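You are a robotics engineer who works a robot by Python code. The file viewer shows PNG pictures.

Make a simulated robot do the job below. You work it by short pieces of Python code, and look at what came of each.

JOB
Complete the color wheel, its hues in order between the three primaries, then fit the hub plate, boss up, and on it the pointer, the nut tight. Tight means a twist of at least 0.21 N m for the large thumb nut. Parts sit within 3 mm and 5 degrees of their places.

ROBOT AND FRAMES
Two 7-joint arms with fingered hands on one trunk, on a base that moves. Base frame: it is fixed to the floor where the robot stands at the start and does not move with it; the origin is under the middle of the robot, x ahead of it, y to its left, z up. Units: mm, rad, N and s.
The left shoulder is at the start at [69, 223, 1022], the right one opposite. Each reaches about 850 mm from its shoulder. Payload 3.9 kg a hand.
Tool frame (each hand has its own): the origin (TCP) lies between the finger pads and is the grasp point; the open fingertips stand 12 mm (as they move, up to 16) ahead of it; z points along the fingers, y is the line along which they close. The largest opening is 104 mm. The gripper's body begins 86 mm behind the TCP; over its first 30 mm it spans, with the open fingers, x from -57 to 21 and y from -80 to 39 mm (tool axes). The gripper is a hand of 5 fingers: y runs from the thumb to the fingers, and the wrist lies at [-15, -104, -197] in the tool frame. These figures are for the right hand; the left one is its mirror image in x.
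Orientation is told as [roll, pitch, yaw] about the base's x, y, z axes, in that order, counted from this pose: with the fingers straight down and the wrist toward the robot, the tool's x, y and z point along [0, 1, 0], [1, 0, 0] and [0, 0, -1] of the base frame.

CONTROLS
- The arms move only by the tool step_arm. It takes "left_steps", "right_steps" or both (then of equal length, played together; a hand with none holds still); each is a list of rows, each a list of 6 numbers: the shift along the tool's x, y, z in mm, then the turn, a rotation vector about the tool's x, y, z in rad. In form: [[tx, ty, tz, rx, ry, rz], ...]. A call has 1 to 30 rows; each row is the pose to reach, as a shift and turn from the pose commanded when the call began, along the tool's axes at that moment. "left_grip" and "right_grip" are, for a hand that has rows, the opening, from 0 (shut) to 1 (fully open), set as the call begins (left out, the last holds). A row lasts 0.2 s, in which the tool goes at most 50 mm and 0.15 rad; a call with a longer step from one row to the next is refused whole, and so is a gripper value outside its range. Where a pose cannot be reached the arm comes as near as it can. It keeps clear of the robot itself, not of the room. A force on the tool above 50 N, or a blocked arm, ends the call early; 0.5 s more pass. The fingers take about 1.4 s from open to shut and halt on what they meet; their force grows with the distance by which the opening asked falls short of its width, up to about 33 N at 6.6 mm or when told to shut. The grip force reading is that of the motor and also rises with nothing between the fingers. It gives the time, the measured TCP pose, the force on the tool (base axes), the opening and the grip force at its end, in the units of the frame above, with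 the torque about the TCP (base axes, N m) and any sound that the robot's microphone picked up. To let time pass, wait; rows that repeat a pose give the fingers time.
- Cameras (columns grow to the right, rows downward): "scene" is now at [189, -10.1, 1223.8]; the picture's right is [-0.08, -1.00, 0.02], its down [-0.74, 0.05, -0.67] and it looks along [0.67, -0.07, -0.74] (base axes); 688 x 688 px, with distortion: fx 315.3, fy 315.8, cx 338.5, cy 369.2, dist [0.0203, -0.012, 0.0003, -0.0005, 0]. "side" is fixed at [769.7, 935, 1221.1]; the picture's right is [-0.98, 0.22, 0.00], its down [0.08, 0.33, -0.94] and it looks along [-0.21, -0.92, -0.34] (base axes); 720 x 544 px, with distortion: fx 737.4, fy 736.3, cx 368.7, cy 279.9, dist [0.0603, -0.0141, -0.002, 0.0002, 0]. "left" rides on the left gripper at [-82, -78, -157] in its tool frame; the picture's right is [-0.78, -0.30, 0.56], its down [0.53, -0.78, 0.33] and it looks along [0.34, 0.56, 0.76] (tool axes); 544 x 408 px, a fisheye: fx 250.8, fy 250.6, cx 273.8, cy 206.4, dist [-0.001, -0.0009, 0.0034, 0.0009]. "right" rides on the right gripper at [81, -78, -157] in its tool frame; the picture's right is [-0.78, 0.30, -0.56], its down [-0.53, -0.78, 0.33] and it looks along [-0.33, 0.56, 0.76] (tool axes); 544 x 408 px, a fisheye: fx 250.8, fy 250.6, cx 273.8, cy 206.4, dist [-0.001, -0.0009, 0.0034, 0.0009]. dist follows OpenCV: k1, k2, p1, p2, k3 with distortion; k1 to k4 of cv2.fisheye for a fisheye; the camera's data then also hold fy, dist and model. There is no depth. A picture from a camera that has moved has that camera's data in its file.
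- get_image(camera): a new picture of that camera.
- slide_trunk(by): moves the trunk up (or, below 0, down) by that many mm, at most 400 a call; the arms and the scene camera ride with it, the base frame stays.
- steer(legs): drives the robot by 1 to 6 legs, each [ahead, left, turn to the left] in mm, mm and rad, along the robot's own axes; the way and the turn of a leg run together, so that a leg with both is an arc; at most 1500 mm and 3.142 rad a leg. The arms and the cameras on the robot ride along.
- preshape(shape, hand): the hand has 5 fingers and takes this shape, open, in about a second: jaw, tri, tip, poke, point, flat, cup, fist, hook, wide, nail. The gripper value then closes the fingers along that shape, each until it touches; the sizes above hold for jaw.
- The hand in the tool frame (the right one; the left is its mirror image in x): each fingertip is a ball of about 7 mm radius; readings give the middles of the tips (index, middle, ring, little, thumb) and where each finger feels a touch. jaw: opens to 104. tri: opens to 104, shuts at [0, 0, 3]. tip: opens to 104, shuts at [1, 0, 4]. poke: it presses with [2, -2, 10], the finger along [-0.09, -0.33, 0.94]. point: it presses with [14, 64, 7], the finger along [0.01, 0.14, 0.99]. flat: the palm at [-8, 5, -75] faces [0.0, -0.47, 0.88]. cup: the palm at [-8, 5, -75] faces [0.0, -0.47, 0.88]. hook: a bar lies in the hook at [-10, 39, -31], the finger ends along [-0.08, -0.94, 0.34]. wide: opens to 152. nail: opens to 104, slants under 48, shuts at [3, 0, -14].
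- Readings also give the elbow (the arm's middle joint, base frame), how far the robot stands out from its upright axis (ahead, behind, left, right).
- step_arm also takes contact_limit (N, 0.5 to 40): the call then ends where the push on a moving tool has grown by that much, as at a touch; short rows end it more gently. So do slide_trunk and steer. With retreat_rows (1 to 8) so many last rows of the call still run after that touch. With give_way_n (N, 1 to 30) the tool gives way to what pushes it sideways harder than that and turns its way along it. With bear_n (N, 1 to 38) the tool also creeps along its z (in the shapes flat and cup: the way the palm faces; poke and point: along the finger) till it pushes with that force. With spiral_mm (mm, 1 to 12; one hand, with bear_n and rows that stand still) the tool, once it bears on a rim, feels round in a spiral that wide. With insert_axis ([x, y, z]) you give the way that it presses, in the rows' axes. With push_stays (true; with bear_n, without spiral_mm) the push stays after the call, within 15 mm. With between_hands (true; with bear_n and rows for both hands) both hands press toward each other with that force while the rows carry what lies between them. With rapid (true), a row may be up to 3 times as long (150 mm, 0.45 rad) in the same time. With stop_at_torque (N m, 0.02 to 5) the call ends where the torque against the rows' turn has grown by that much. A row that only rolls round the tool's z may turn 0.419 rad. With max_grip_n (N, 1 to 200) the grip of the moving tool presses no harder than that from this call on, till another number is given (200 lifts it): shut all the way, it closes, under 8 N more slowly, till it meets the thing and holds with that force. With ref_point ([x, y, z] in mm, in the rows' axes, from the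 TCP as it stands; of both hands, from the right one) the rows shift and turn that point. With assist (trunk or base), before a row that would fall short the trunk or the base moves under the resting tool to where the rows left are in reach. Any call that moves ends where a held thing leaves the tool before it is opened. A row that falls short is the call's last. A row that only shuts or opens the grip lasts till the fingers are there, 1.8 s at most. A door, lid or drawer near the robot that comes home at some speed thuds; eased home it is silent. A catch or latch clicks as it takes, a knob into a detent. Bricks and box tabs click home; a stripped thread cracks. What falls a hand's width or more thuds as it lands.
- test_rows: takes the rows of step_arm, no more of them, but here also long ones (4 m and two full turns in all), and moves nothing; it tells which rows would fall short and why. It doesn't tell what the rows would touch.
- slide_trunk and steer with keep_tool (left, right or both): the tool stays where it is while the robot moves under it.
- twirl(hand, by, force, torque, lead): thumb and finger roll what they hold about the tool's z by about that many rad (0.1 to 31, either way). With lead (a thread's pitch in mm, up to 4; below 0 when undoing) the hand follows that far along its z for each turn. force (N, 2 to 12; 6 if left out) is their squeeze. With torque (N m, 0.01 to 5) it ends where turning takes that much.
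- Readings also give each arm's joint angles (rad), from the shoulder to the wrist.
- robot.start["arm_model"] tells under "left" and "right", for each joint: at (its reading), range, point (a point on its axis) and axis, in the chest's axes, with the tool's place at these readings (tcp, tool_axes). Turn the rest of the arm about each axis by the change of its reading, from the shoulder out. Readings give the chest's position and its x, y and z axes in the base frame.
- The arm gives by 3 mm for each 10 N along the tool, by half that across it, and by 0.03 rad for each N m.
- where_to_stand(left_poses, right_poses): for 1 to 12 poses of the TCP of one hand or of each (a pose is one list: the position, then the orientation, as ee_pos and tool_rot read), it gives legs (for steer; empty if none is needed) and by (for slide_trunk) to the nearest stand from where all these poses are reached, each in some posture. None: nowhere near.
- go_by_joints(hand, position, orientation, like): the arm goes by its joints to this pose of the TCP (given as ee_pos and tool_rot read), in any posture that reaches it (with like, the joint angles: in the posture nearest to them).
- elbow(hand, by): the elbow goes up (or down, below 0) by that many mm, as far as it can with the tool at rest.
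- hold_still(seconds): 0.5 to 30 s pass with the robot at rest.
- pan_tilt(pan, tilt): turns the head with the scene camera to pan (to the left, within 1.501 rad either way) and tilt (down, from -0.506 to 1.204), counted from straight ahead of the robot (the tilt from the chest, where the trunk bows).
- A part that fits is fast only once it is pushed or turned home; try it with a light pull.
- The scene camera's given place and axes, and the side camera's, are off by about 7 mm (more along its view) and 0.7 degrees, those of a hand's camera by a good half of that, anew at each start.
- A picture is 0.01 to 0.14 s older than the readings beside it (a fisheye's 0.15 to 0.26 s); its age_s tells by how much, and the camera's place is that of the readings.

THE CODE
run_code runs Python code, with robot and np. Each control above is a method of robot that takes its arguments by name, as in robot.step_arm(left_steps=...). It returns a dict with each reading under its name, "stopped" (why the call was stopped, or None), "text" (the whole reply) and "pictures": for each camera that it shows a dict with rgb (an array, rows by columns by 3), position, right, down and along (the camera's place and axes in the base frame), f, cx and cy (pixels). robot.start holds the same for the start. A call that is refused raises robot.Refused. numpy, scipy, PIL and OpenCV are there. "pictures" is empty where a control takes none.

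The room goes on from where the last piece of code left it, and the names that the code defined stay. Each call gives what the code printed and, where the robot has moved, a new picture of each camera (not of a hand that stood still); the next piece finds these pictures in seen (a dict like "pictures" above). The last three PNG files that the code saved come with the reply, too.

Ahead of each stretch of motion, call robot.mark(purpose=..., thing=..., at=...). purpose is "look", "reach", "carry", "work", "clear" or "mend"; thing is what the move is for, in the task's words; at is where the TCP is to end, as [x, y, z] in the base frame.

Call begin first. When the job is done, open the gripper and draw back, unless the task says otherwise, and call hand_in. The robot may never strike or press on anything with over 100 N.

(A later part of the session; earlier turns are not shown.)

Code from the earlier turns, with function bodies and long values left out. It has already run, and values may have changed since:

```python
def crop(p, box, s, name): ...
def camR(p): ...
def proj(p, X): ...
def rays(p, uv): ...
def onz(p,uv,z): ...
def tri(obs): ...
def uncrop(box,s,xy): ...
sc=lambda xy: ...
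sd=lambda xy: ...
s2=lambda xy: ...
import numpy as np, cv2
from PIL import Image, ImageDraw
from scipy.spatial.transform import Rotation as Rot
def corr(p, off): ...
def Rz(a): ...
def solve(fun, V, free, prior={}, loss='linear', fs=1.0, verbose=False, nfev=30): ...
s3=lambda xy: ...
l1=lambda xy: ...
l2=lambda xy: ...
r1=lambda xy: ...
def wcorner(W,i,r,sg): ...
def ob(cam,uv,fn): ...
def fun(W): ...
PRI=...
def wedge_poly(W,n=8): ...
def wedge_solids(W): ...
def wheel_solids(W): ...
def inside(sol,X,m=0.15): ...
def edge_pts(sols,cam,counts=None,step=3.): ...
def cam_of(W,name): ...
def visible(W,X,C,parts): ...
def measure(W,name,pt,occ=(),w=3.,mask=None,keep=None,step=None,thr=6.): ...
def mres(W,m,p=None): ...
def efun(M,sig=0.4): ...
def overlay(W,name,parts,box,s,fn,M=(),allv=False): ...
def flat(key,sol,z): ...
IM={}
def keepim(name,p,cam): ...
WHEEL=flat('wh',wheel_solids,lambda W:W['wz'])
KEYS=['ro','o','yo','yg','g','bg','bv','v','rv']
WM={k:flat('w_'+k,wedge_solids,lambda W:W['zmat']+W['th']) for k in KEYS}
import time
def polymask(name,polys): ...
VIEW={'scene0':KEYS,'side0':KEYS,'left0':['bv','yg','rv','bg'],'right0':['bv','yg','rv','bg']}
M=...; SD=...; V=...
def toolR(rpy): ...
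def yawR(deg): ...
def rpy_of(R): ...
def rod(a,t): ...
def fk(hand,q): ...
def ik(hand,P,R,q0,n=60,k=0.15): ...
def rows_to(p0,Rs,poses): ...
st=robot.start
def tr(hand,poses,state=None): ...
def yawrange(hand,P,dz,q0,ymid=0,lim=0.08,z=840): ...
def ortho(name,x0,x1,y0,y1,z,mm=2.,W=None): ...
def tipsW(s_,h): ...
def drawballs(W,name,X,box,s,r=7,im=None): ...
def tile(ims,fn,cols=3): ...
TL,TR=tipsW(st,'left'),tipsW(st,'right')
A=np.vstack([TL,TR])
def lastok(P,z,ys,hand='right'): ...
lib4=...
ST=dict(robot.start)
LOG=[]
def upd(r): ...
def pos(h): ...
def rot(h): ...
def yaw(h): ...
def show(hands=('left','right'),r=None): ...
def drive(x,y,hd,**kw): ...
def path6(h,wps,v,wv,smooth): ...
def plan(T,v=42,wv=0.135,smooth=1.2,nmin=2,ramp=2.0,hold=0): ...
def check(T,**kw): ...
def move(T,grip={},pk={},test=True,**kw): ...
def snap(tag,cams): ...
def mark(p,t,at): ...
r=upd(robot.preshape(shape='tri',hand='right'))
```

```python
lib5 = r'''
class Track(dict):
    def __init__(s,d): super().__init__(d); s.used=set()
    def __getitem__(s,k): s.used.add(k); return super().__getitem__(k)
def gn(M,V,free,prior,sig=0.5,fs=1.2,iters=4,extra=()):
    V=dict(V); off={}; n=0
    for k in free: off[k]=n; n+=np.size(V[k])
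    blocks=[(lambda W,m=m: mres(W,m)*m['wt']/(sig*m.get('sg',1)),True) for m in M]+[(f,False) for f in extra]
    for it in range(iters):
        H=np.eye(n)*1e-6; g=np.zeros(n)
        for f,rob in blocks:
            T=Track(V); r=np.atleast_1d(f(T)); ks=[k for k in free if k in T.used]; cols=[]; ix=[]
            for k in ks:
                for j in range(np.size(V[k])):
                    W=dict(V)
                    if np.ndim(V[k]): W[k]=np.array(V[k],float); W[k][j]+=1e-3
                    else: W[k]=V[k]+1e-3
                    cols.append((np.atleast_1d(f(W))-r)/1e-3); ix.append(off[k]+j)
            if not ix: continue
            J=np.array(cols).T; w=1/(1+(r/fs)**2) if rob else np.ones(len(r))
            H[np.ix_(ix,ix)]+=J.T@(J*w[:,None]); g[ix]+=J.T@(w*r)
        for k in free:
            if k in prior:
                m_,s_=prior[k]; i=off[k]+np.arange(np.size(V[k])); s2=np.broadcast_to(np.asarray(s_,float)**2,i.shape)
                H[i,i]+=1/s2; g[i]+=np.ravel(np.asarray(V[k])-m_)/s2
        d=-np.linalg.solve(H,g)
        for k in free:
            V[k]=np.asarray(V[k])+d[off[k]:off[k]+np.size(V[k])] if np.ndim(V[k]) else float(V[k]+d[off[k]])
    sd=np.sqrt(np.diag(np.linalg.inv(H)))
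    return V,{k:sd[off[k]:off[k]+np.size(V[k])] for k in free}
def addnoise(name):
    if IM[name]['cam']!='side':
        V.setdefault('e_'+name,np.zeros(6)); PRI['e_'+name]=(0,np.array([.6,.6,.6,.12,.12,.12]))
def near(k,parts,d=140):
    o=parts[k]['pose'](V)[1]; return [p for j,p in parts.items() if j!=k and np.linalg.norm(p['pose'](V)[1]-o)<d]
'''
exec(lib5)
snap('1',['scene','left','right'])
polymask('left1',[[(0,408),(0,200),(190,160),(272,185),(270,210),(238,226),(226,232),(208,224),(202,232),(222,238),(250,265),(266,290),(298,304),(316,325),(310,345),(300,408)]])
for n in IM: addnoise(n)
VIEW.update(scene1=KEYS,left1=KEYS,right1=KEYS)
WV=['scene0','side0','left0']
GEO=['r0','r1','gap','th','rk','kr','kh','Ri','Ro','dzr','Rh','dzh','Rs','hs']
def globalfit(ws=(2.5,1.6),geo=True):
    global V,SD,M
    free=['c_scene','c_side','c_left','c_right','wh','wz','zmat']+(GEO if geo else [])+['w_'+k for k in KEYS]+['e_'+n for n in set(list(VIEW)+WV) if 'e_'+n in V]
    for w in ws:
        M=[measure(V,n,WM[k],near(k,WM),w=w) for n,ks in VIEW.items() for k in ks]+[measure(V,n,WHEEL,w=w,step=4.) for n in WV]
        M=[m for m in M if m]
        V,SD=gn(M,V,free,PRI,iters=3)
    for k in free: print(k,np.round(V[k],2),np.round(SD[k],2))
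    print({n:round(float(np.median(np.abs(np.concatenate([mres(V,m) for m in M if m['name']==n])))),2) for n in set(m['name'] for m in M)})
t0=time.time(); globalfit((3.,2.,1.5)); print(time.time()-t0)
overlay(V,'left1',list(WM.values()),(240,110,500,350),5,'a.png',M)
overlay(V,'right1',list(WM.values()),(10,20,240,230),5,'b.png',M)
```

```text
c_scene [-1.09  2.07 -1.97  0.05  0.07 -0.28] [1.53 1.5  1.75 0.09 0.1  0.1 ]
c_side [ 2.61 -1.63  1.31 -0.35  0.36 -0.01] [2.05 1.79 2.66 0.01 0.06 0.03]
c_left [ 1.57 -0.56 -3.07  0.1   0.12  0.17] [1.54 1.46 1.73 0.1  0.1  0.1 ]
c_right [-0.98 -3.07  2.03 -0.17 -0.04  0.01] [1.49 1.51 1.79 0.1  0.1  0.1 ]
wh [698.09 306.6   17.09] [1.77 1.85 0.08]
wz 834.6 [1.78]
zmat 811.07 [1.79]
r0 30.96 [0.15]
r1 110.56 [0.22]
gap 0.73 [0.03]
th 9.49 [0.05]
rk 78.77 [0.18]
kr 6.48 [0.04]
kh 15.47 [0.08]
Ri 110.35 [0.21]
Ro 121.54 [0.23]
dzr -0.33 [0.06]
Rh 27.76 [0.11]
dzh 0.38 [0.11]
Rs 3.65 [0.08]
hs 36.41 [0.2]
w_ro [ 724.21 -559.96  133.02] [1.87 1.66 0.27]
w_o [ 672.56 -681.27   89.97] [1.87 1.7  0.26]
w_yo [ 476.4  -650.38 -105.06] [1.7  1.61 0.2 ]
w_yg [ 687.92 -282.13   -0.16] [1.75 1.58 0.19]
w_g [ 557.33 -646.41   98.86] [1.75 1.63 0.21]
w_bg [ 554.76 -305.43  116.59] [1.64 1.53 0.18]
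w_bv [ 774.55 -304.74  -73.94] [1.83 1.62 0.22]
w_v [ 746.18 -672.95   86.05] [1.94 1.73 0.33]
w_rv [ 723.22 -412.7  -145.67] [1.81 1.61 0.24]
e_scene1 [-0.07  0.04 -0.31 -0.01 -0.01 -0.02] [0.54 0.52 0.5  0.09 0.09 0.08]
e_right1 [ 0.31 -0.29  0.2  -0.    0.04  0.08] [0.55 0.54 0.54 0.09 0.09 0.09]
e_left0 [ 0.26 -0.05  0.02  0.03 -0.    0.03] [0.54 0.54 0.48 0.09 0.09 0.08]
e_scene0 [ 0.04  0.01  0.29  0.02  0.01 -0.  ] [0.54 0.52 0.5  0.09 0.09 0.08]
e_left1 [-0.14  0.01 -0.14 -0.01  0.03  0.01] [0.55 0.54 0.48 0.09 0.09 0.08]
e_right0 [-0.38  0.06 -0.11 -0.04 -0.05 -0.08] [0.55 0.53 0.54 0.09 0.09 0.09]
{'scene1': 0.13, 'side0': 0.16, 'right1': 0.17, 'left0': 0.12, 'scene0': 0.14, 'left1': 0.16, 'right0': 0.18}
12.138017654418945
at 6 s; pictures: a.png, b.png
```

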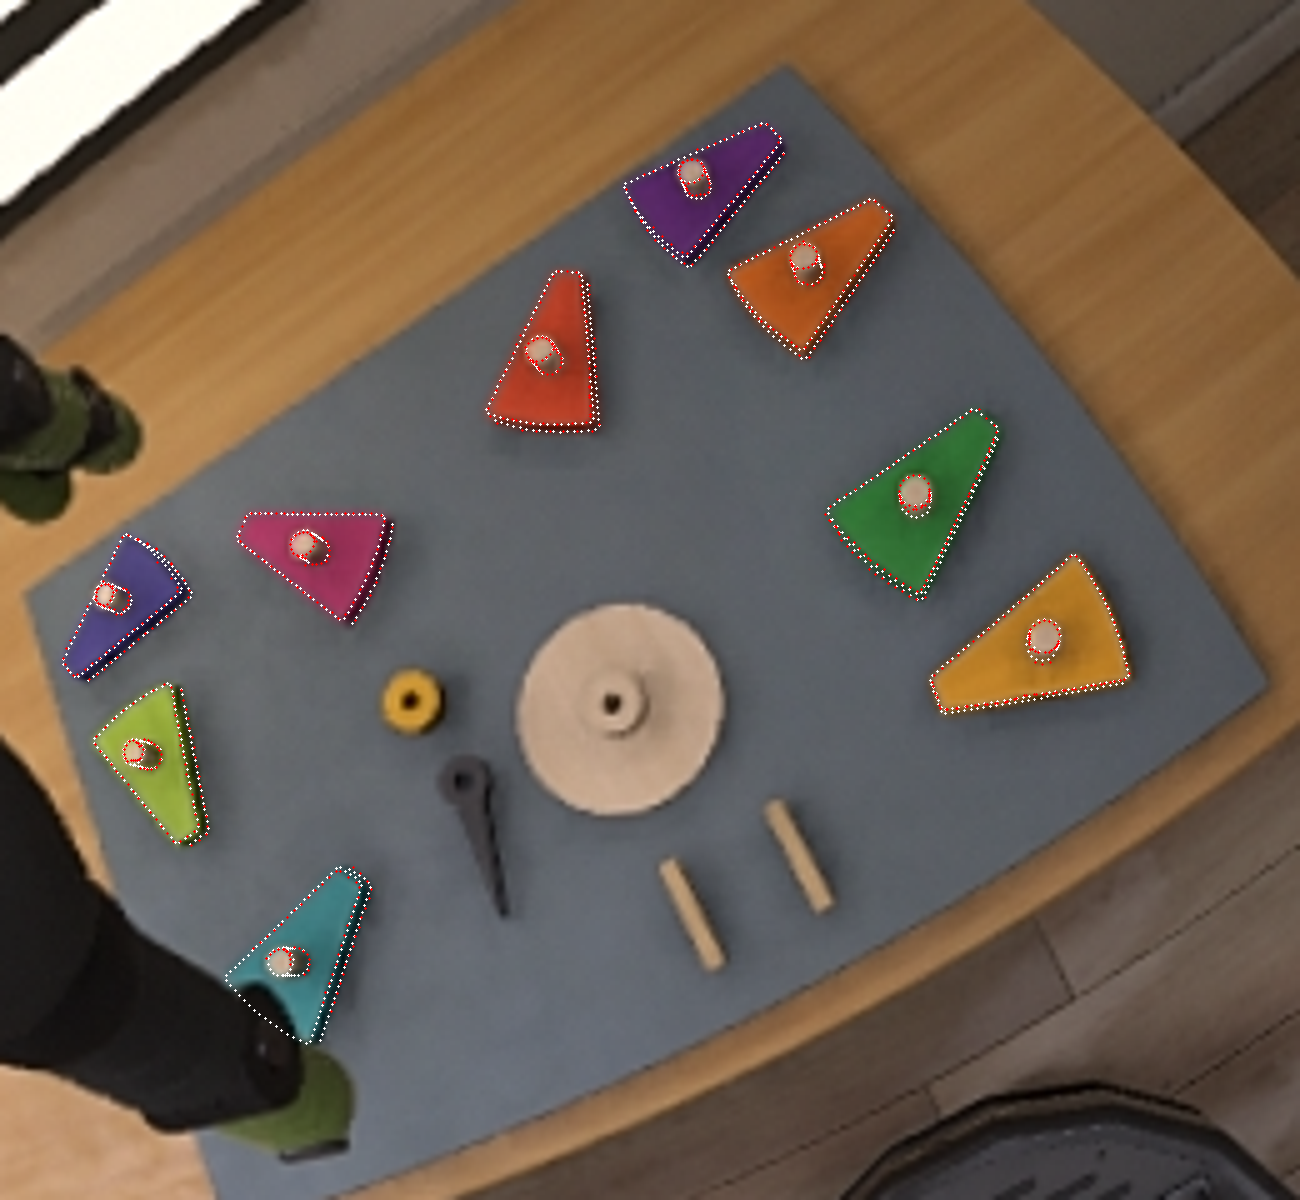

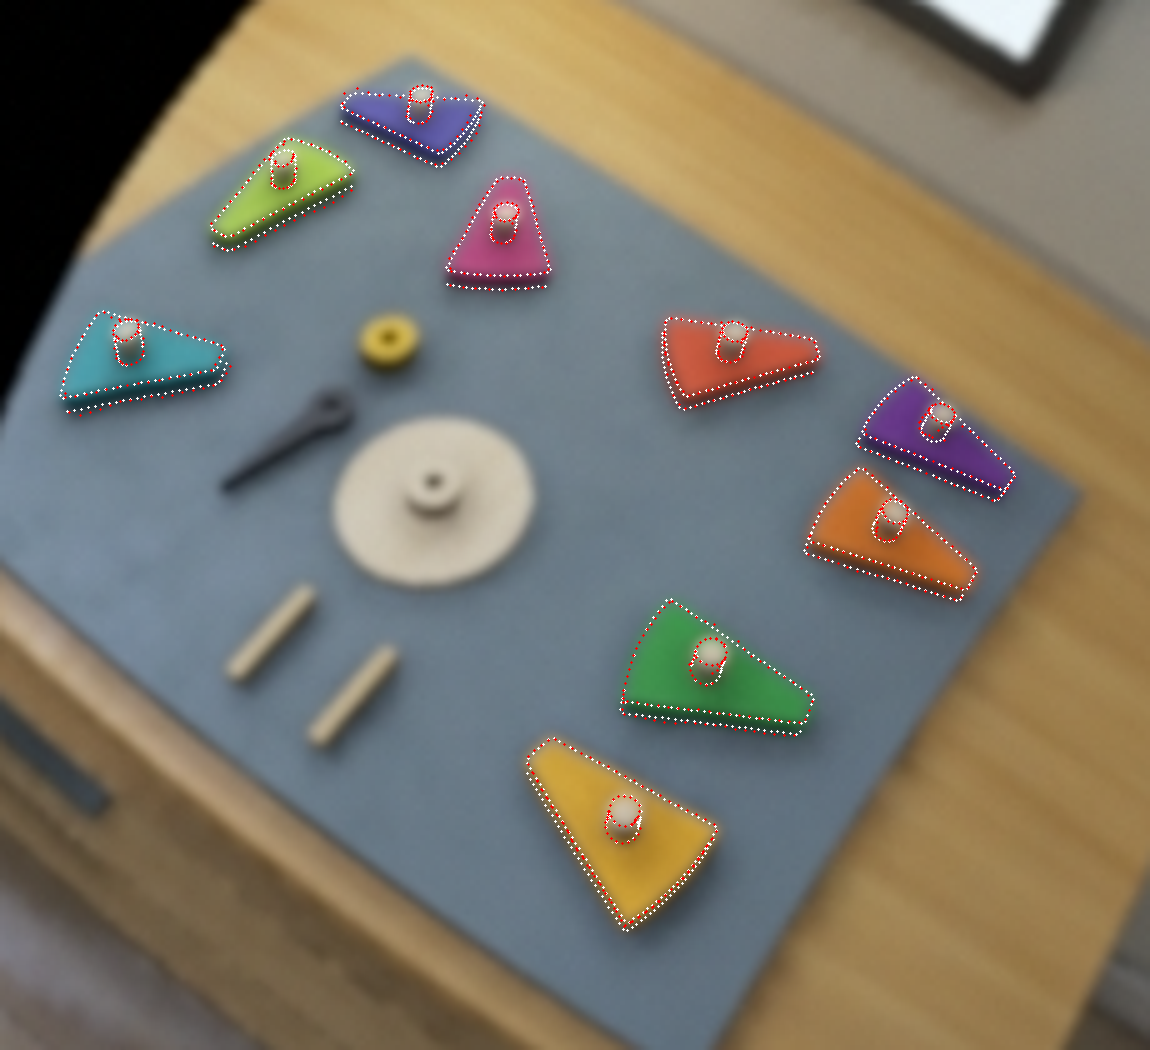

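```python
NAME=dict(ro='red-orange wedge',o='orange wedge',yo='yellow-orange wedge',yg='yellow-green wedge',g='green wedge',bg='blue-green wedge',bv='blue-violet wedge',v='violet wedge',rv='red-violet wedge')
T={'left':[(*V['w_bg'][:2],875,20)],'right':[(*V['w_yo'][:2],875,-15)]}
print(check(T))
mark('reach','blue-green and yellow-orange wedges',T['left'][0])
upd(robot.preshape(shape='tri',hand='left'))
move(T,grip={'left':0.32,'right':0.32}); show()
print(ST['left_fingertips'],ST['right_fingertips'])
snap('2',['scene','left','right','side'])
```

```text
every row is in reach
t 10.7 stopped None base [-0.5, -433.9, -0.107]
left [ 553.6 -303.8  875.4] rpy [-0.29 -0.23 19.94] F [-0.6, -0.6, -0.6] M [0.01, 0.05, -0.01] gap 31.8 f 0.0 q [1.506, 0.721, -1.531, 1.862, 0.798, -1.564, 1.609] elb [335.1, -41.9, 1083.4]
right [ 475.3 -649.3  875.3] rpy [ -0.23  -0.11 -15.18] F [-0.6, 0.7, 0.0] M [-0.03, 0.02, -0.02] gap 30.9 f 0.1 q [1.155, 0.723, -1.122, 2.037, -2.494, 1.641, -1.897] elb [214.9, -887.9, 1007.6]
[[-8.8, 24.0, 4.2], [7.8, 24.1, 3.9], [25.0, -6.8, -54.6], [37.4, -8.3, -61.2], [0.0, -23.6, 3.0]] [[9.3, 23.8, 4.2], [-9.5, 24.0, 3.5], [-24.7, -6.6, -55.0], [-37.6, -8.2, -62.1], [-0.2, -23.7, 2.9]]
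at 11 s; pictures: scene, right, left, side
```

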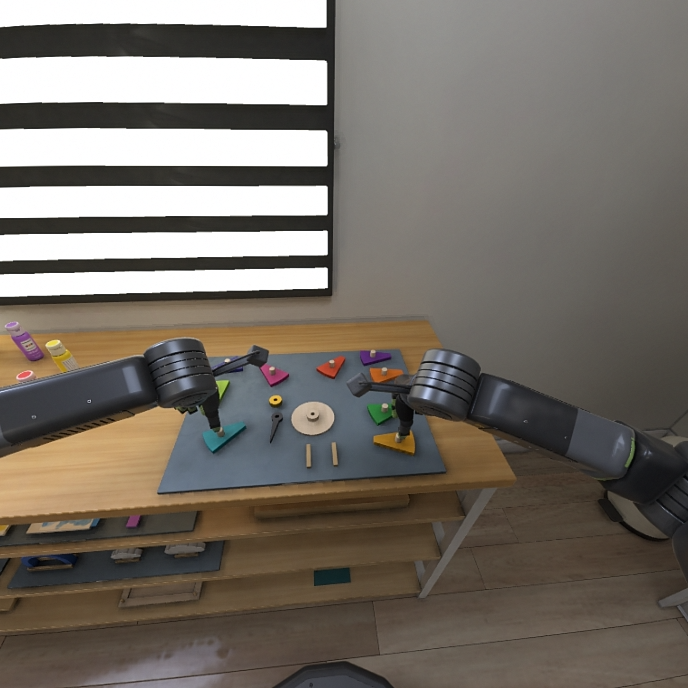

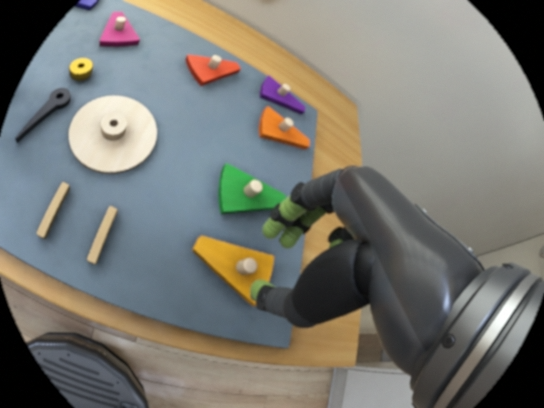

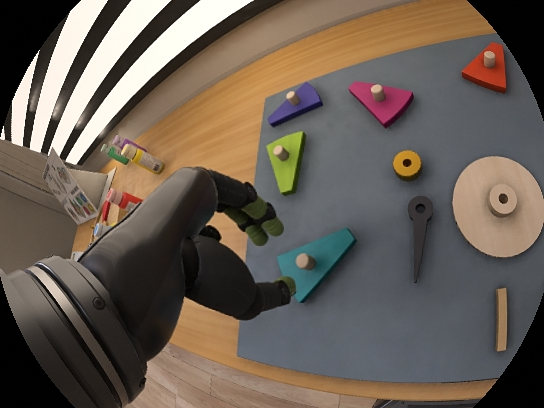

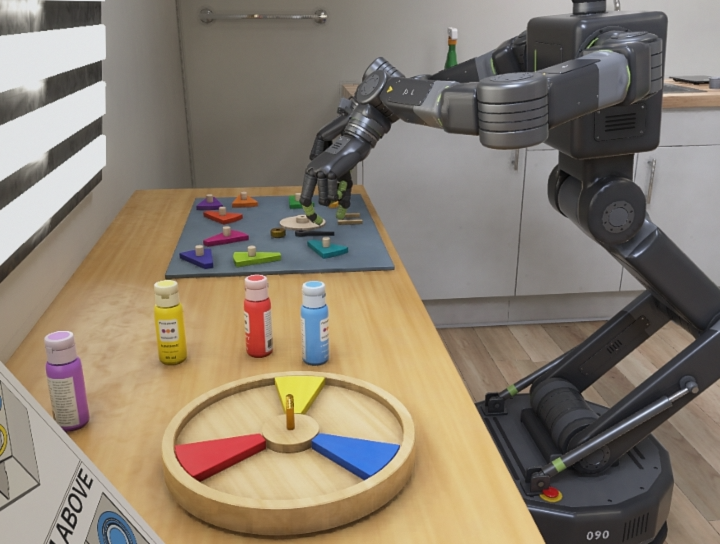

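```python
def handmask(name,grow=0):
    h=IM[name]['cam']; s_=IM[name]['st']; p=cam_of(V,name); uv=proj(p,tipsW(s_,h))
    f=(lambda P: np.array(P,float)) if h=='left' else (lambda P: np.array(P,float)*[-1,1]+[549,-1])
    m=np.zeros((408,544),np.uint8); I=lambda P: np.round(P).astype(np.int32)
    cv2.fillPoly(m,[I(f([(-10,408),(-10,250),(70,255),(110,222),(165,170),(195,163),(218,170),(222,215),(226,243),(247,264),(258,290),(255,322),(232,322),(187,302),(172,347),(148,380),(135,408)]))],1)
    for k,w,root in[(0,0,(215,186)),(1,0,(218,205)),(4,0,(243,297))]:
        r=f([root])[0]; t=uv[k]
        if k<2:
            mid=0.45*r+0.55*t+f([(7,-9)])[0]-f([(0,0)])[0]
            cv2.polylines(m,[I([r,mid])],False,1,29); cv2.polylines(m,[I([mid,t])],False,1,22)
        else: cv2.polylines(m,[I([r,t+[0,2]])],False,1,27)
    if grow: m=cv2.dilate(m,np.ones((2*grow+1,)*2,np.uint8))
    IM[name]['mask']=m>0
def showmask(name,box,s):
    im=IM[name]['rgb'].copy(); m=IM[name]['mask'].astype(np.uint8); e=m-cv2.erode(m,np.ones((3,3),np.uint8)); im[e>0]=(255,0,255)
    im=Image.fromarray(im).crop(box); return im.resize((int(im.width*s),int(im.height*s)),Image.BICUBIC)
for n in('left2','right2'): addnoise(n); handmask(n)
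VIEW.update(left2=['bv','yg','rv','bg','ro'],right2=['rv','ro','v','o','g','yo'])
globalfit((3.,2.,1.5))
tile([drawballs(V,'left2',tipsW(ST,'left'),(200,160,370,330),4,im=showmask('left2',(200,160,370,330),4)),drawballs(V,'right2',tipsW(ST,'right'),(180,160,350,330),4,im=showmask('right2',(180,160,350,330),4)),
      overlay(V,'left2',list(WM.values()),(200,160,370,330),4,None,M),overlay(V,'right2',list(WM.values()),(180,160,350,330),4,None,M)],'a.png',2)
```

```text
c_scene [-0.62  1.67 -1.53  0.04  0.08 -0.27] [1.28 1.42 1.58 0.09 0.1  0.09]
c_side [ 1.72 -1.58  1.99 -0.34  0.37 -0.01] [1.84 1.62 2.01 0.01 0.06 0.03]
c_left [ 1.07 -1.76 -2.99  0.07  0.14  0.18] [1.35 1.18 1.53 0.08 0.08 0.08]
c_right [-0.91 -2.63  3.18 -0.15 -0.03  0.02] [1.3  1.25 1.57 0.08 0.08 0.08]
wh [698.66 305.96  17.07] [1.44 1.4  0.07]
wz 834.39 [1.63]
zmat 811.04 [1.64]
r0 31.06 [0.12]
r1 110.52 [0.16]
gap 0.74 [0.03]
th 9.32 [0.04]
rk 78.84 [0.14]
kr 6.57 [0.03]
kh 15.53 [0.06]
Ri 110.3 [0.16]
Ro 121.51 [0.17]
dzr -0.24 [0.06]
Rh 27.78 [0.1]
dzh 0.48 [0.11]
Rs 3.65 [0.08]
hs 36.49 [0.2]
w_ro [ 724.52 -560.57  132.99] [1.34 1.28 0.15]
w_o [ 672.95 -681.86   89.92] [1.35 1.31 0.2 ]
w_yo [ 476.74 -650.98 -105.15] [1.29 1.24 0.13]
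w_yg [ 688.41 -282.74   -0.15] [1.29 1.22 0.14]
w_g [ 557.54 -647.11   98.83] [1.31 1.25 0.16]
w_bg [ 555.16 -306.03  116.5 ] [1.25 1.19 0.12]
w_bv [ 774.93 -305.31  -73.99] [1.33 1.26 0.18]
w_v [ 746.36 -673.47   86.06] [1.39 1.33 0.26]
w_rv [ 723.56 -413.43 -145.61] [1.31 1.24 0.14]
e_scene1 [ 0.05  0.11 -0.28 -0.01 -0.01 -0.02] [0.53 0.52 0.49 0.09 0.09 0.08]
e_right2 [-0.19  0.06  0.4  -0.02 -0.01 -0.02] [0.45 0.47 0.48 0.08 0.07 0.07]
e_right1 [ 0.44 -0.26  0.01  0.01  0.03  0.1 ] [0.49 0.48 0.5  0.08 0.08 0.07]
e_left0 [0.48 0.1  0.16 0.01 0.05 0.05] [0.52 0.5  0.43 0.08 0.08 0.07]
e_scene0 [-0.06 -0.07  0.26  0.02  0.02 -0.  ] [0.53 0.51 0.49 0.09 0.09 0.08]
e_left1 [ 0.2   0.12  0.05 -0.02  0.07  0.04] [0.52 0.52 0.44 0.08 0.08 0.07]
e_right0 [-0.31  0.01 -0.28 -0.02 -0.03 -0.07] [0.53 0.51 0.51 0.08 0.08 0.08]
e_left2 [-0.6  -0.35 -0.33  0.03 -0.09 -0.05] [0.5  0.5  0.45 0.08 0.08 0.07]
{'scene1': 0.12, 'side0': 0.15, 'right2': 0.24, 'right1': 0.18, 'left0': 0.1, 'scene0': 0.14, 'left1': 0.18, 'right0': 0.18, 'left2': 0.12}
at 11 s; pictures: a.png
```

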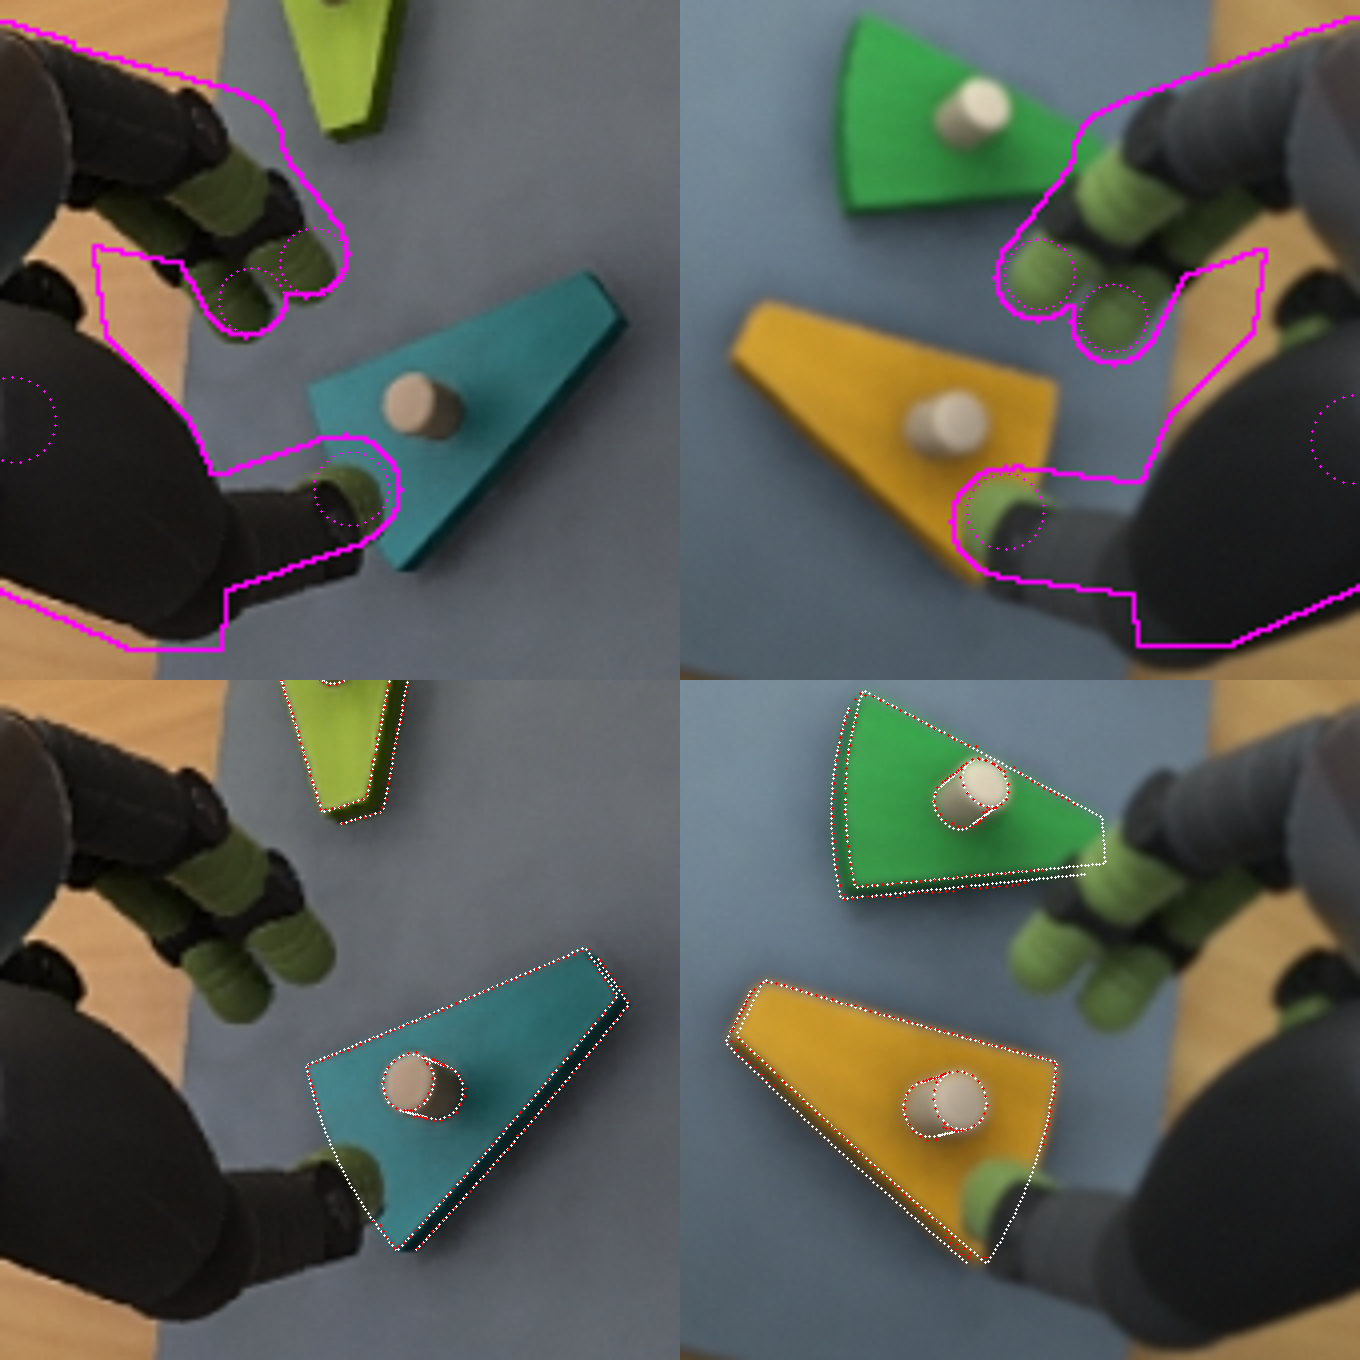

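```python
def gridcrop(name,box,s,X=None):
    im=Image.fromarray(IM[name]['rgb']).crop(box); im=im.resize((int(im.width*s),int(im.height*s)),Image.BICUBIC)
    if X is not None: drawballs(V,name,X,box,s,im=im)
    return im
A=np.vstack([tipsW(ST,'left')[[0,1,4]],tipsW(ST,'right')[[0,1,4]]])
tile([gridcrop('left2',(245,205,295,255),10,A[:3]),gridcrop('left2',(260,262,310,312),10,A[:3]),gridcrop('side2',(295,185,345,235),10,A),
      gridcrop('right2',(255,205,305,255),10,A[3:]),gridcrop('right2',(240,265,290,315),10,A[3:]),gridcrop('side2',(320,165,370,215),10,A)],'a.png')
for n,X in(('left2',A[:3]),('right2',A[3:]),('side2',A)): print(n,proj(cam_of(V,n),X))
```

```text
left2 [[278.096 225.16 ]
 [262.631 234.891]
 [287.463 281.865]]
right2 [[269.576 228.281]
 [287.943 239.209]
 [261.    287.578]]
side2 [[312.048 219.77 ]
 [316.657 221.852]
 [338.008 216.473]
 [322.799 176.393]
 [323.493 174.212]
 [344.696 175.138]]
at 11 s; pictures: a.png
```

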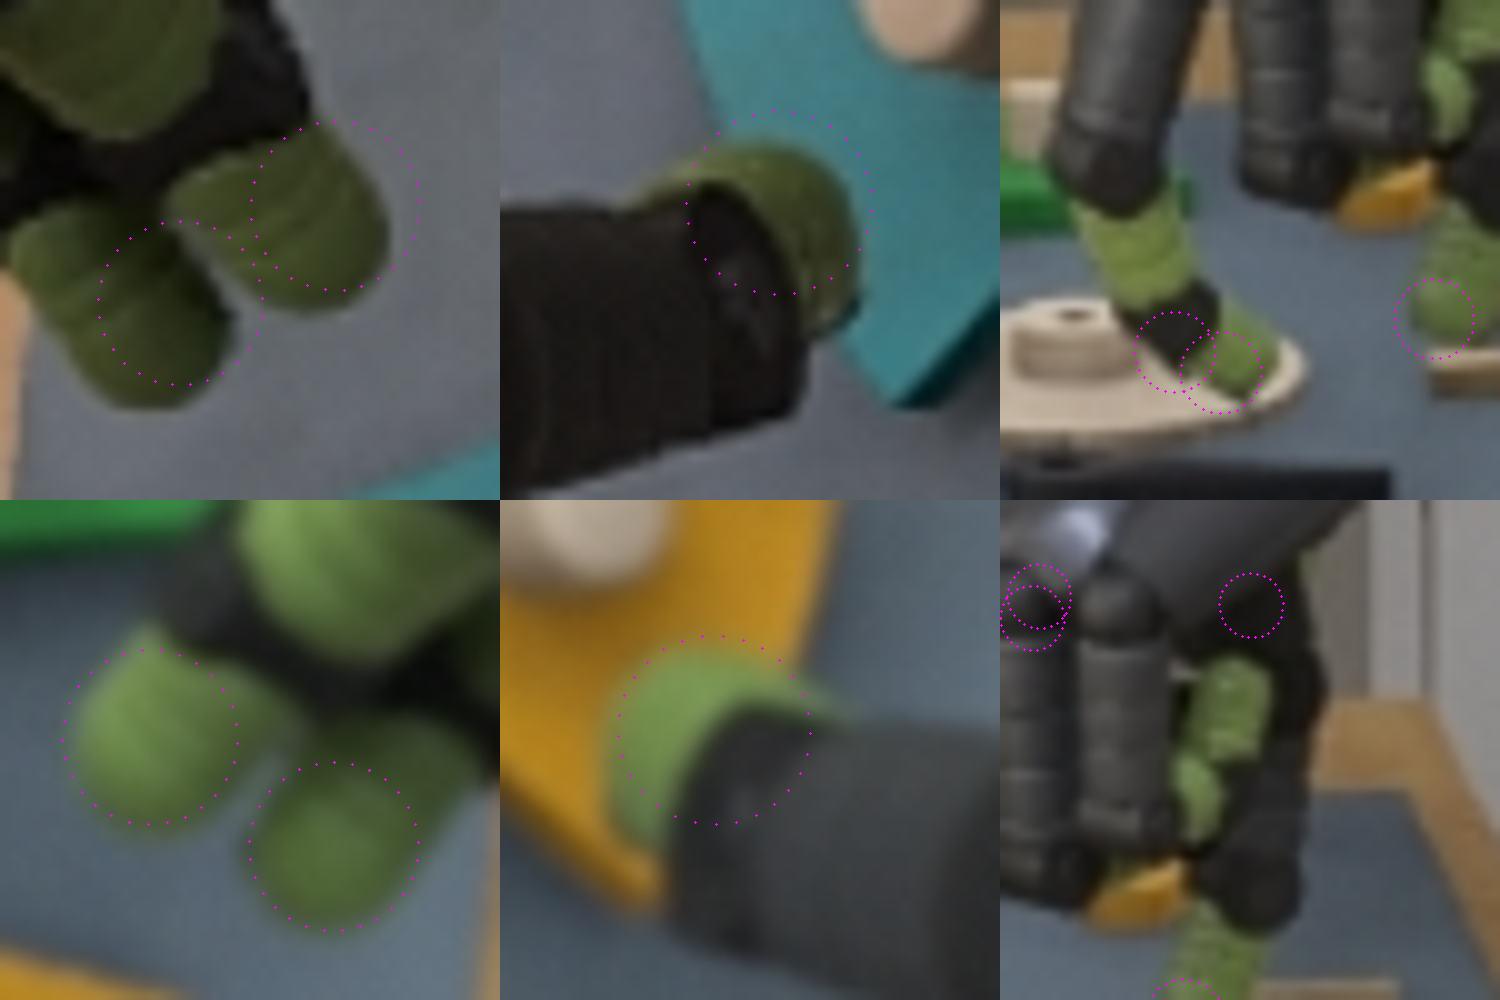

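```python
TIPOBS=[('left2','left',0,(275.5,227.7),1.),('left2','left',1,(259.5,237.7),1.),('left2','left',4,(286,285.3),1.5),
        ('right2','right',0,(270,230.5),1.),('right2','right',1,(287,239.5),1.),('right2','right',4,(259.5,289),1.5),
        ('side2','left',1,(319,220.5),1.),('side2','left',4,(339.5,215),1.)]
def tipres(W):
    out=[]
    for n,h,i,uv,sg in TIPOBS:
        p=corr(IM[n],W['c_'+IM[n]['cam']]); out.append((proj(p,tipsW(IM[n]['st'],h)[i])[0]-uv)/sg)
    return np.concatenate(out)
def globalfit(ws=(2.5,1.6),geo=True,quiet=False):
    global V,SD,M
    free=['c_scene','c_side','c_left','c_right','wh','wz','zmat']+(GEO if geo else [])+['w_'+k for k in KEYS]+['e_'+n for n in set(list(VIEW)+WV) if 'e_'+n in V]
    for w in ws:
        M=[measure(V,n,WM[k],near(k,WM),w=w) for n,ks in VIEW.items() for k in ks]+[measure(V,n,WHEEL,w=w,step=4.) for n in WV]
        M=[m for m in M if m]
        V,SD=gn(M,V,free,PRI,iters=3,extra=[tipres])
    for k in free:
        if not(quiet and k[:2]=='e_'): print(k,np.round(V[k],2),np.round(SD[k],2))
    print({n:round(float(np.median(np.abs(np.concatenate([mres(V,m) for m in M if m['name']==n])))),2) for n in set(m['name'] for m in M)})
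globalfit((1.8,),quiet=True); print(tipres(V).reshape(-1,2))
```

```text
c_scene [-0.17  1.14  1.03  0.04  0.08 -0.27] [0.83 0.76 0.87 0.09 0.09 0.09]
c_side [-0.96 -0.04  2.11 -0.34  0.38 -0.01] [1.43 0.82 1.74 0.01 0.06 0.03]
c_left [ 2.32 -3.67 -1.07  0.11  0.12  0.19] [0.52 0.48 0.76 0.08 0.08 0.08]
c_right [-0.66 -3.38  5.87 -0.15 -0.02  0.03] [0.49 0.51 0.83 0.08 0.08 0.08]
wh [701.2  305.42  17.06] [0.9  0.96 0.07]
wz 832.67 [0.76]
zmat 809.3 [0.76]
r0 31.06 [0.12]
r1 110.58 [0.16]
gap 0.74 [0.03]
th 9.32 [0.04]
rk 78.88 [0.14]
kr 6.58 [0.03]
kh 15.54 [0.06]
Ri 110.37 [0.15]
Ro 121.58 [0.17]
dzr -0.25 [0.06]
Rh 27.81 [0.1]
dzh 0.48 [0.11]
Rs 3.66 [0.08]
hs 36.51 [0.2]
w_ro [ 726.92 -561.66  132.99] [0.66 0.59 0.15]
w_o [ 675.28 -683.     89.9 ] [0.68 0.62 0.19]
w_yo [ 478.97 -652.09 -105.15] [0.58 0.57 0.13]
w_yg [ 690.84 -283.65   -0.16] [0.6  0.56 0.14]
w_g [ 559.81 -648.22   98.82] [0.6  0.57 0.16]
w_bg [ 557.51 -306.94  116.48] [0.53 0.52 0.12]
w_bv [ 777.41 -306.26  -74.  ] [0.66 0.59 0.18]
w_v [ 748.74 -674.61   86.03] [0.73 0.65 0.26]
w_rv [ 725.99 -414.42 -145.62] [0.63 0.56 0.14]
{'scene1': 0.13, 'side0': 0.15, 'right2': 0.24, 'right1': 0.18, 'left0': 0.11, 'scene0': 0.14, 'left1': 0.18, 'right0': 0.18, 'left2': 0.12}
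[[ 0.094 -0.443]
 [ 0.551 -0.674]
 [-0.734 -0.387]
 [-1.062 -0.877]
 [ 0.531  1.113]
 [ 0.502  0.457]
 [-0.934  0.457]
 [-0.117  0.596]]
at 11 s; pictures: none, as the robot has not moved
```

```python
def graspose(k,yw,dz=13.5,yo=1.5):
    x,y,_=V['w_'+k]; a=np.radians(yw)
    return (x-yo*np.cos(a),y-yo*np.sin(a),V['zmat']+V['th']+dz,yw)
gl,gr=graspose('bg',20),graspose('yo',-15)
up=lambda g,d:(g[0],g[1],g[2]+d,g[3])
mark('reach','blue-green and yellow-orange wedges',gl)
r=move({'left':[up(gl,20),gl],'right':[up(gr,20),gr]},pk=dict(v=12),contact_limit=4); show(); print(gl,gr)
if not ST['stopped']:
    Z=[[0,0,0,0,0,0]]
    r=upd(robot.step_arm(left_steps=Z,right_steps=Z,left_grip=0.0,right_grip=0.0,max_grip_n=12)); show(); print(r['text'])
snap('3',['left','right'])
```

```text
t 13.0 stopped None base [-0.5, -433.9, -0.107]
left [ 558.7 -309.6  832.8] rpy [ 0.11  0.34 20.  ] F [-0.3, -0.3, -0.1] M [0.03, -0.01, 0.01] gap 31.8 f 0.0 q [1.429, 0.691, -1.557, 1.806, 0.728, -1.508, 1.628] elb [336.1, -53.6, 1060.1]
right [ 476.9 -651.3  835.6] rpy [  0.46   0.06 -14.73] F [0.2, 0.1, 0.1] M [0.0, 0.02, 0.01] gap 30.9 f 0.1 q [1.084, 0.742, -1.166, 2.009, -2.566, 1.536, -1.885] elb [201.0, -890.0, 990.2]
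(np.float64(556.0955313080906), np.float64(-307.450105470056), 832.1228359233085, 20) (np.float64(477.5192405958441), np.float64(-651.6977364817044), 832.1228359233085, -15)
t 15.0 stopped None base [-0.5, -433.9, -0.107]
left [ 558.3 -309.7  832.7] rpy [ 0.11  0.34 20.  ] F [0.2, 0.1, -0.3] M [-0.01, 0.05, 0.0] gap 5.3 f 8.2 q [1.429, 0.691, -1.557, 1.806, 0.726, -1.508, 1.63] elb [337.3, -53.4, 1064.8]
right [ 476.8 -651.4  835.6] rpy [  0.23  -0.06 -14.5 ] F [-0.6, 0.3, -0.1] M [0.01, 0.0, 0.01] gap 4.1 f 12.3 q [1.084, 0.742, -1.166, 2.009, -2.567, 1.538, -1.885] elb [201.0, -890.0, 990.2]
time_s: 15.0
left_ee_pos: [558.3, -309.7, 832.7]
left_tool_rot: [0.002, 0.006, 0.349]
left_force: [0.2, 0.1, -0.3]
left_mean force: [0.13, 0.18, 0.21]
left_moment: [-0.01, 0.05, 0.0]
left_finger_gap: 5.3
left_finger_force: 8.2
left_shape: tri
left_fingertips: [[-9.7, 7.1, 4.4], [7.8, 9.7, 3.9], [24.4, -8.2, -61.3], [35.1, -7.9, -67.1], [-1.2, -12.1, 3.1]]
left_touch: [[-5.1, 3.8, 3.6], [5.2, 5.3, 4.6], -, -, [-0.2, -6.0, 3.3]]
left_joint angles: [1.429, 0.691, -1.557, 1.806, 0.726, -1.508, 1.63]
left_elbow: [337.3, -53.4, 1064.8]
right_ee_pos: [476.8, -651.4, 835.6]
right_tool_rot: [0.004, -0.001, -0.253]
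right_force: [-0.6, 0.3, -0.1]
right_mean force: [0.12, 0.02, -0.1]
right_moment: [0.01, 0.0, 0.01]
right_finger_gap: 4.1
right_finger_force: 12.3
right_shape: tri
right_fingertips: [[9.1, 4.1, 3.5], [-9.2, 10.8, 4.5], [-24.7, -7.1, -61.8], [-36.1, -7.2, -66.1], [1.5, -9.4, 1.7]]
right_touch: [[3.6, 2.7, 4.0], [-7.2, 7.6, 4.3], -, -, [-1.2, -5.5, 2.4]]
right_joint angles: [1.084, 0.742, -1.166, 2.009, -2.567, 1.538, -1.885]
right_elbow: [201.0, -890.0, 990.2]
left joints allow a turn about the tool's z of: [3.84, -1.92]
right joints allow a turn about the tool's z of: [5.061, -0.873]
trunk travel left (down, up): [-240.0, 151.0]
robot x, y, heading: [-0.5, -433.9, -0.107]
stands out: [586.0, 398.0, 481.0, 504.0]
chest position: [-3.9, -434.0, 1124.2]
chest axes: [[0.9905, -0.1079, -0.0856], [0.1083, 0.9941, 0.0001], [0.0851, -0.0093, 0.9963]]
head pan, tilt: [-0.087, 0.628]
at 15 s; pictures: scene, right, left, side
```

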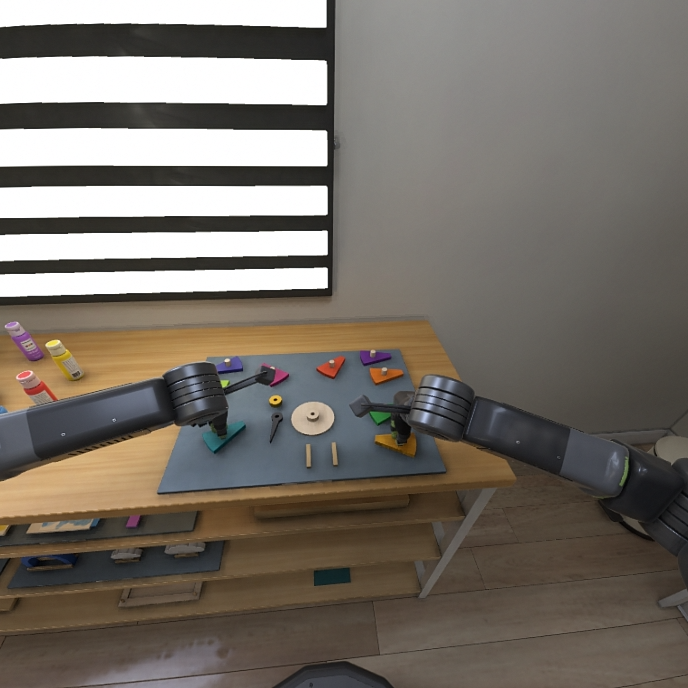

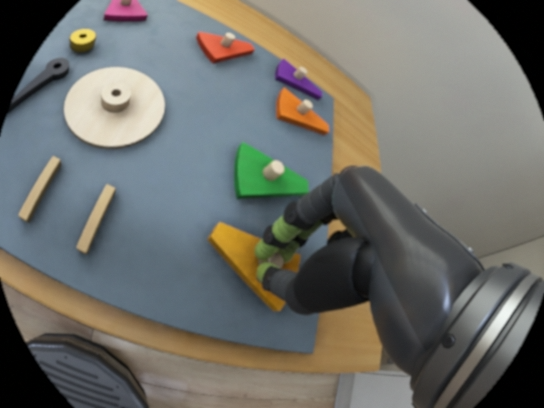

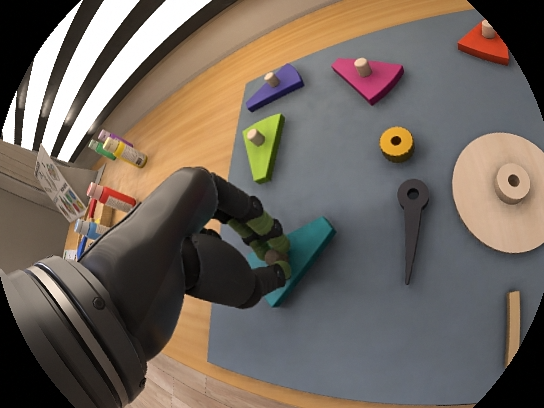

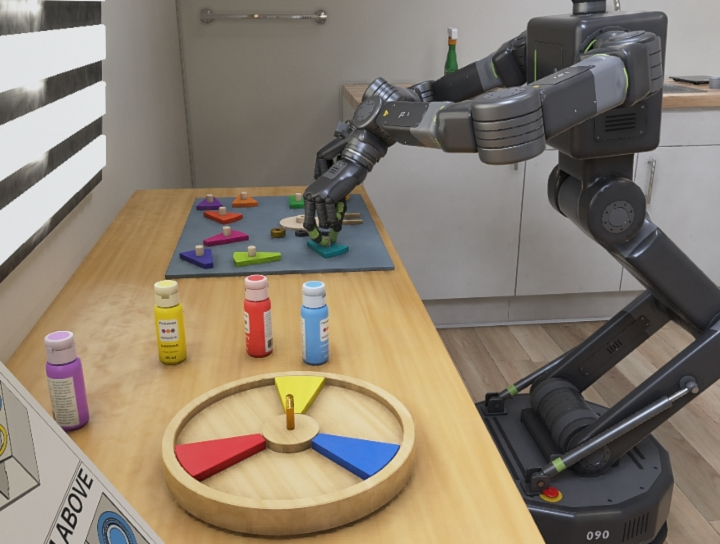

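```python
for n in('left3','right3'): addnoise(n); handmask(n)
def free6(key,sol):
    return dict(key=key,sol=sol,pose=lambda W:(Rz(np.radians(W[key][5]))@Rot.from_rotvec(np.radians([W[key][3],W[key][4],0])).as_matrix(),np.array(W[key][:3])))
nok=lambda g:g[0]==0
for n,k,others in(('left3','bg',['bv','yg','rv']),('right3','yo',['g','o','v','ro','rv'])):
    V['h_'+k]=np.array([*V['w_'+k][:2],V['zmat']+V['th'],0,0,V['w_'+k][2]]); pt=free6('h_'+k,wedge_solids)
    PRI['h_'+k]=(V['h_'+k].copy(),np.array([10,10,1,2,2,10]))
    for w in(5,3,2,1.5):
        Mx=[measure(V,n,WM[j],w=w) for j in others]+[measure(V,n,pt,w=w,keep=nok)]
        V,sd_=gn(Mx,V,['h_'+k,'e_'+n],PRI,iters=3)
    print(k,V['h_'+k],sd_['h_'+k],'was',V['w_'+k],'e',V['e_'+n])
    h=IM[n]['cam']; print('in tool',(V['h_'+k][:3]-pos(h))@rot(h))
    box=(225,200,355,330) if h=='left' else (195,200,325,330)
    tile([overlay(V,n,[pt],box,6,None,Mx[-1:]),showmask(n,box,6)],h+'.png',2)
```

```text
bg [ 557.136 -306.984  818.394    1.608    0.745  119.366] [0.226 0.277 0.53  0.549 0.652 0.375] was [ 557.505 -306.937  116.477] e [ 0.049  1.05  -1.255 -0.044 -0.037 -0.065]
in tool [ 2.922 -0.08  14.313]
yo [ 478.426 -655.247  818.387   -3.411   -4.324 -108.203] [0.24  0.238 0.517 0.707 0.748 0.428] was [ 478.968 -652.086 -105.151] e [ 0.134 -0.801  0.139 -0.057  0.082  0.094]
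in tool [-3.387  2.52  17.202]
at 15 s; pictures: left.png, right.png
```

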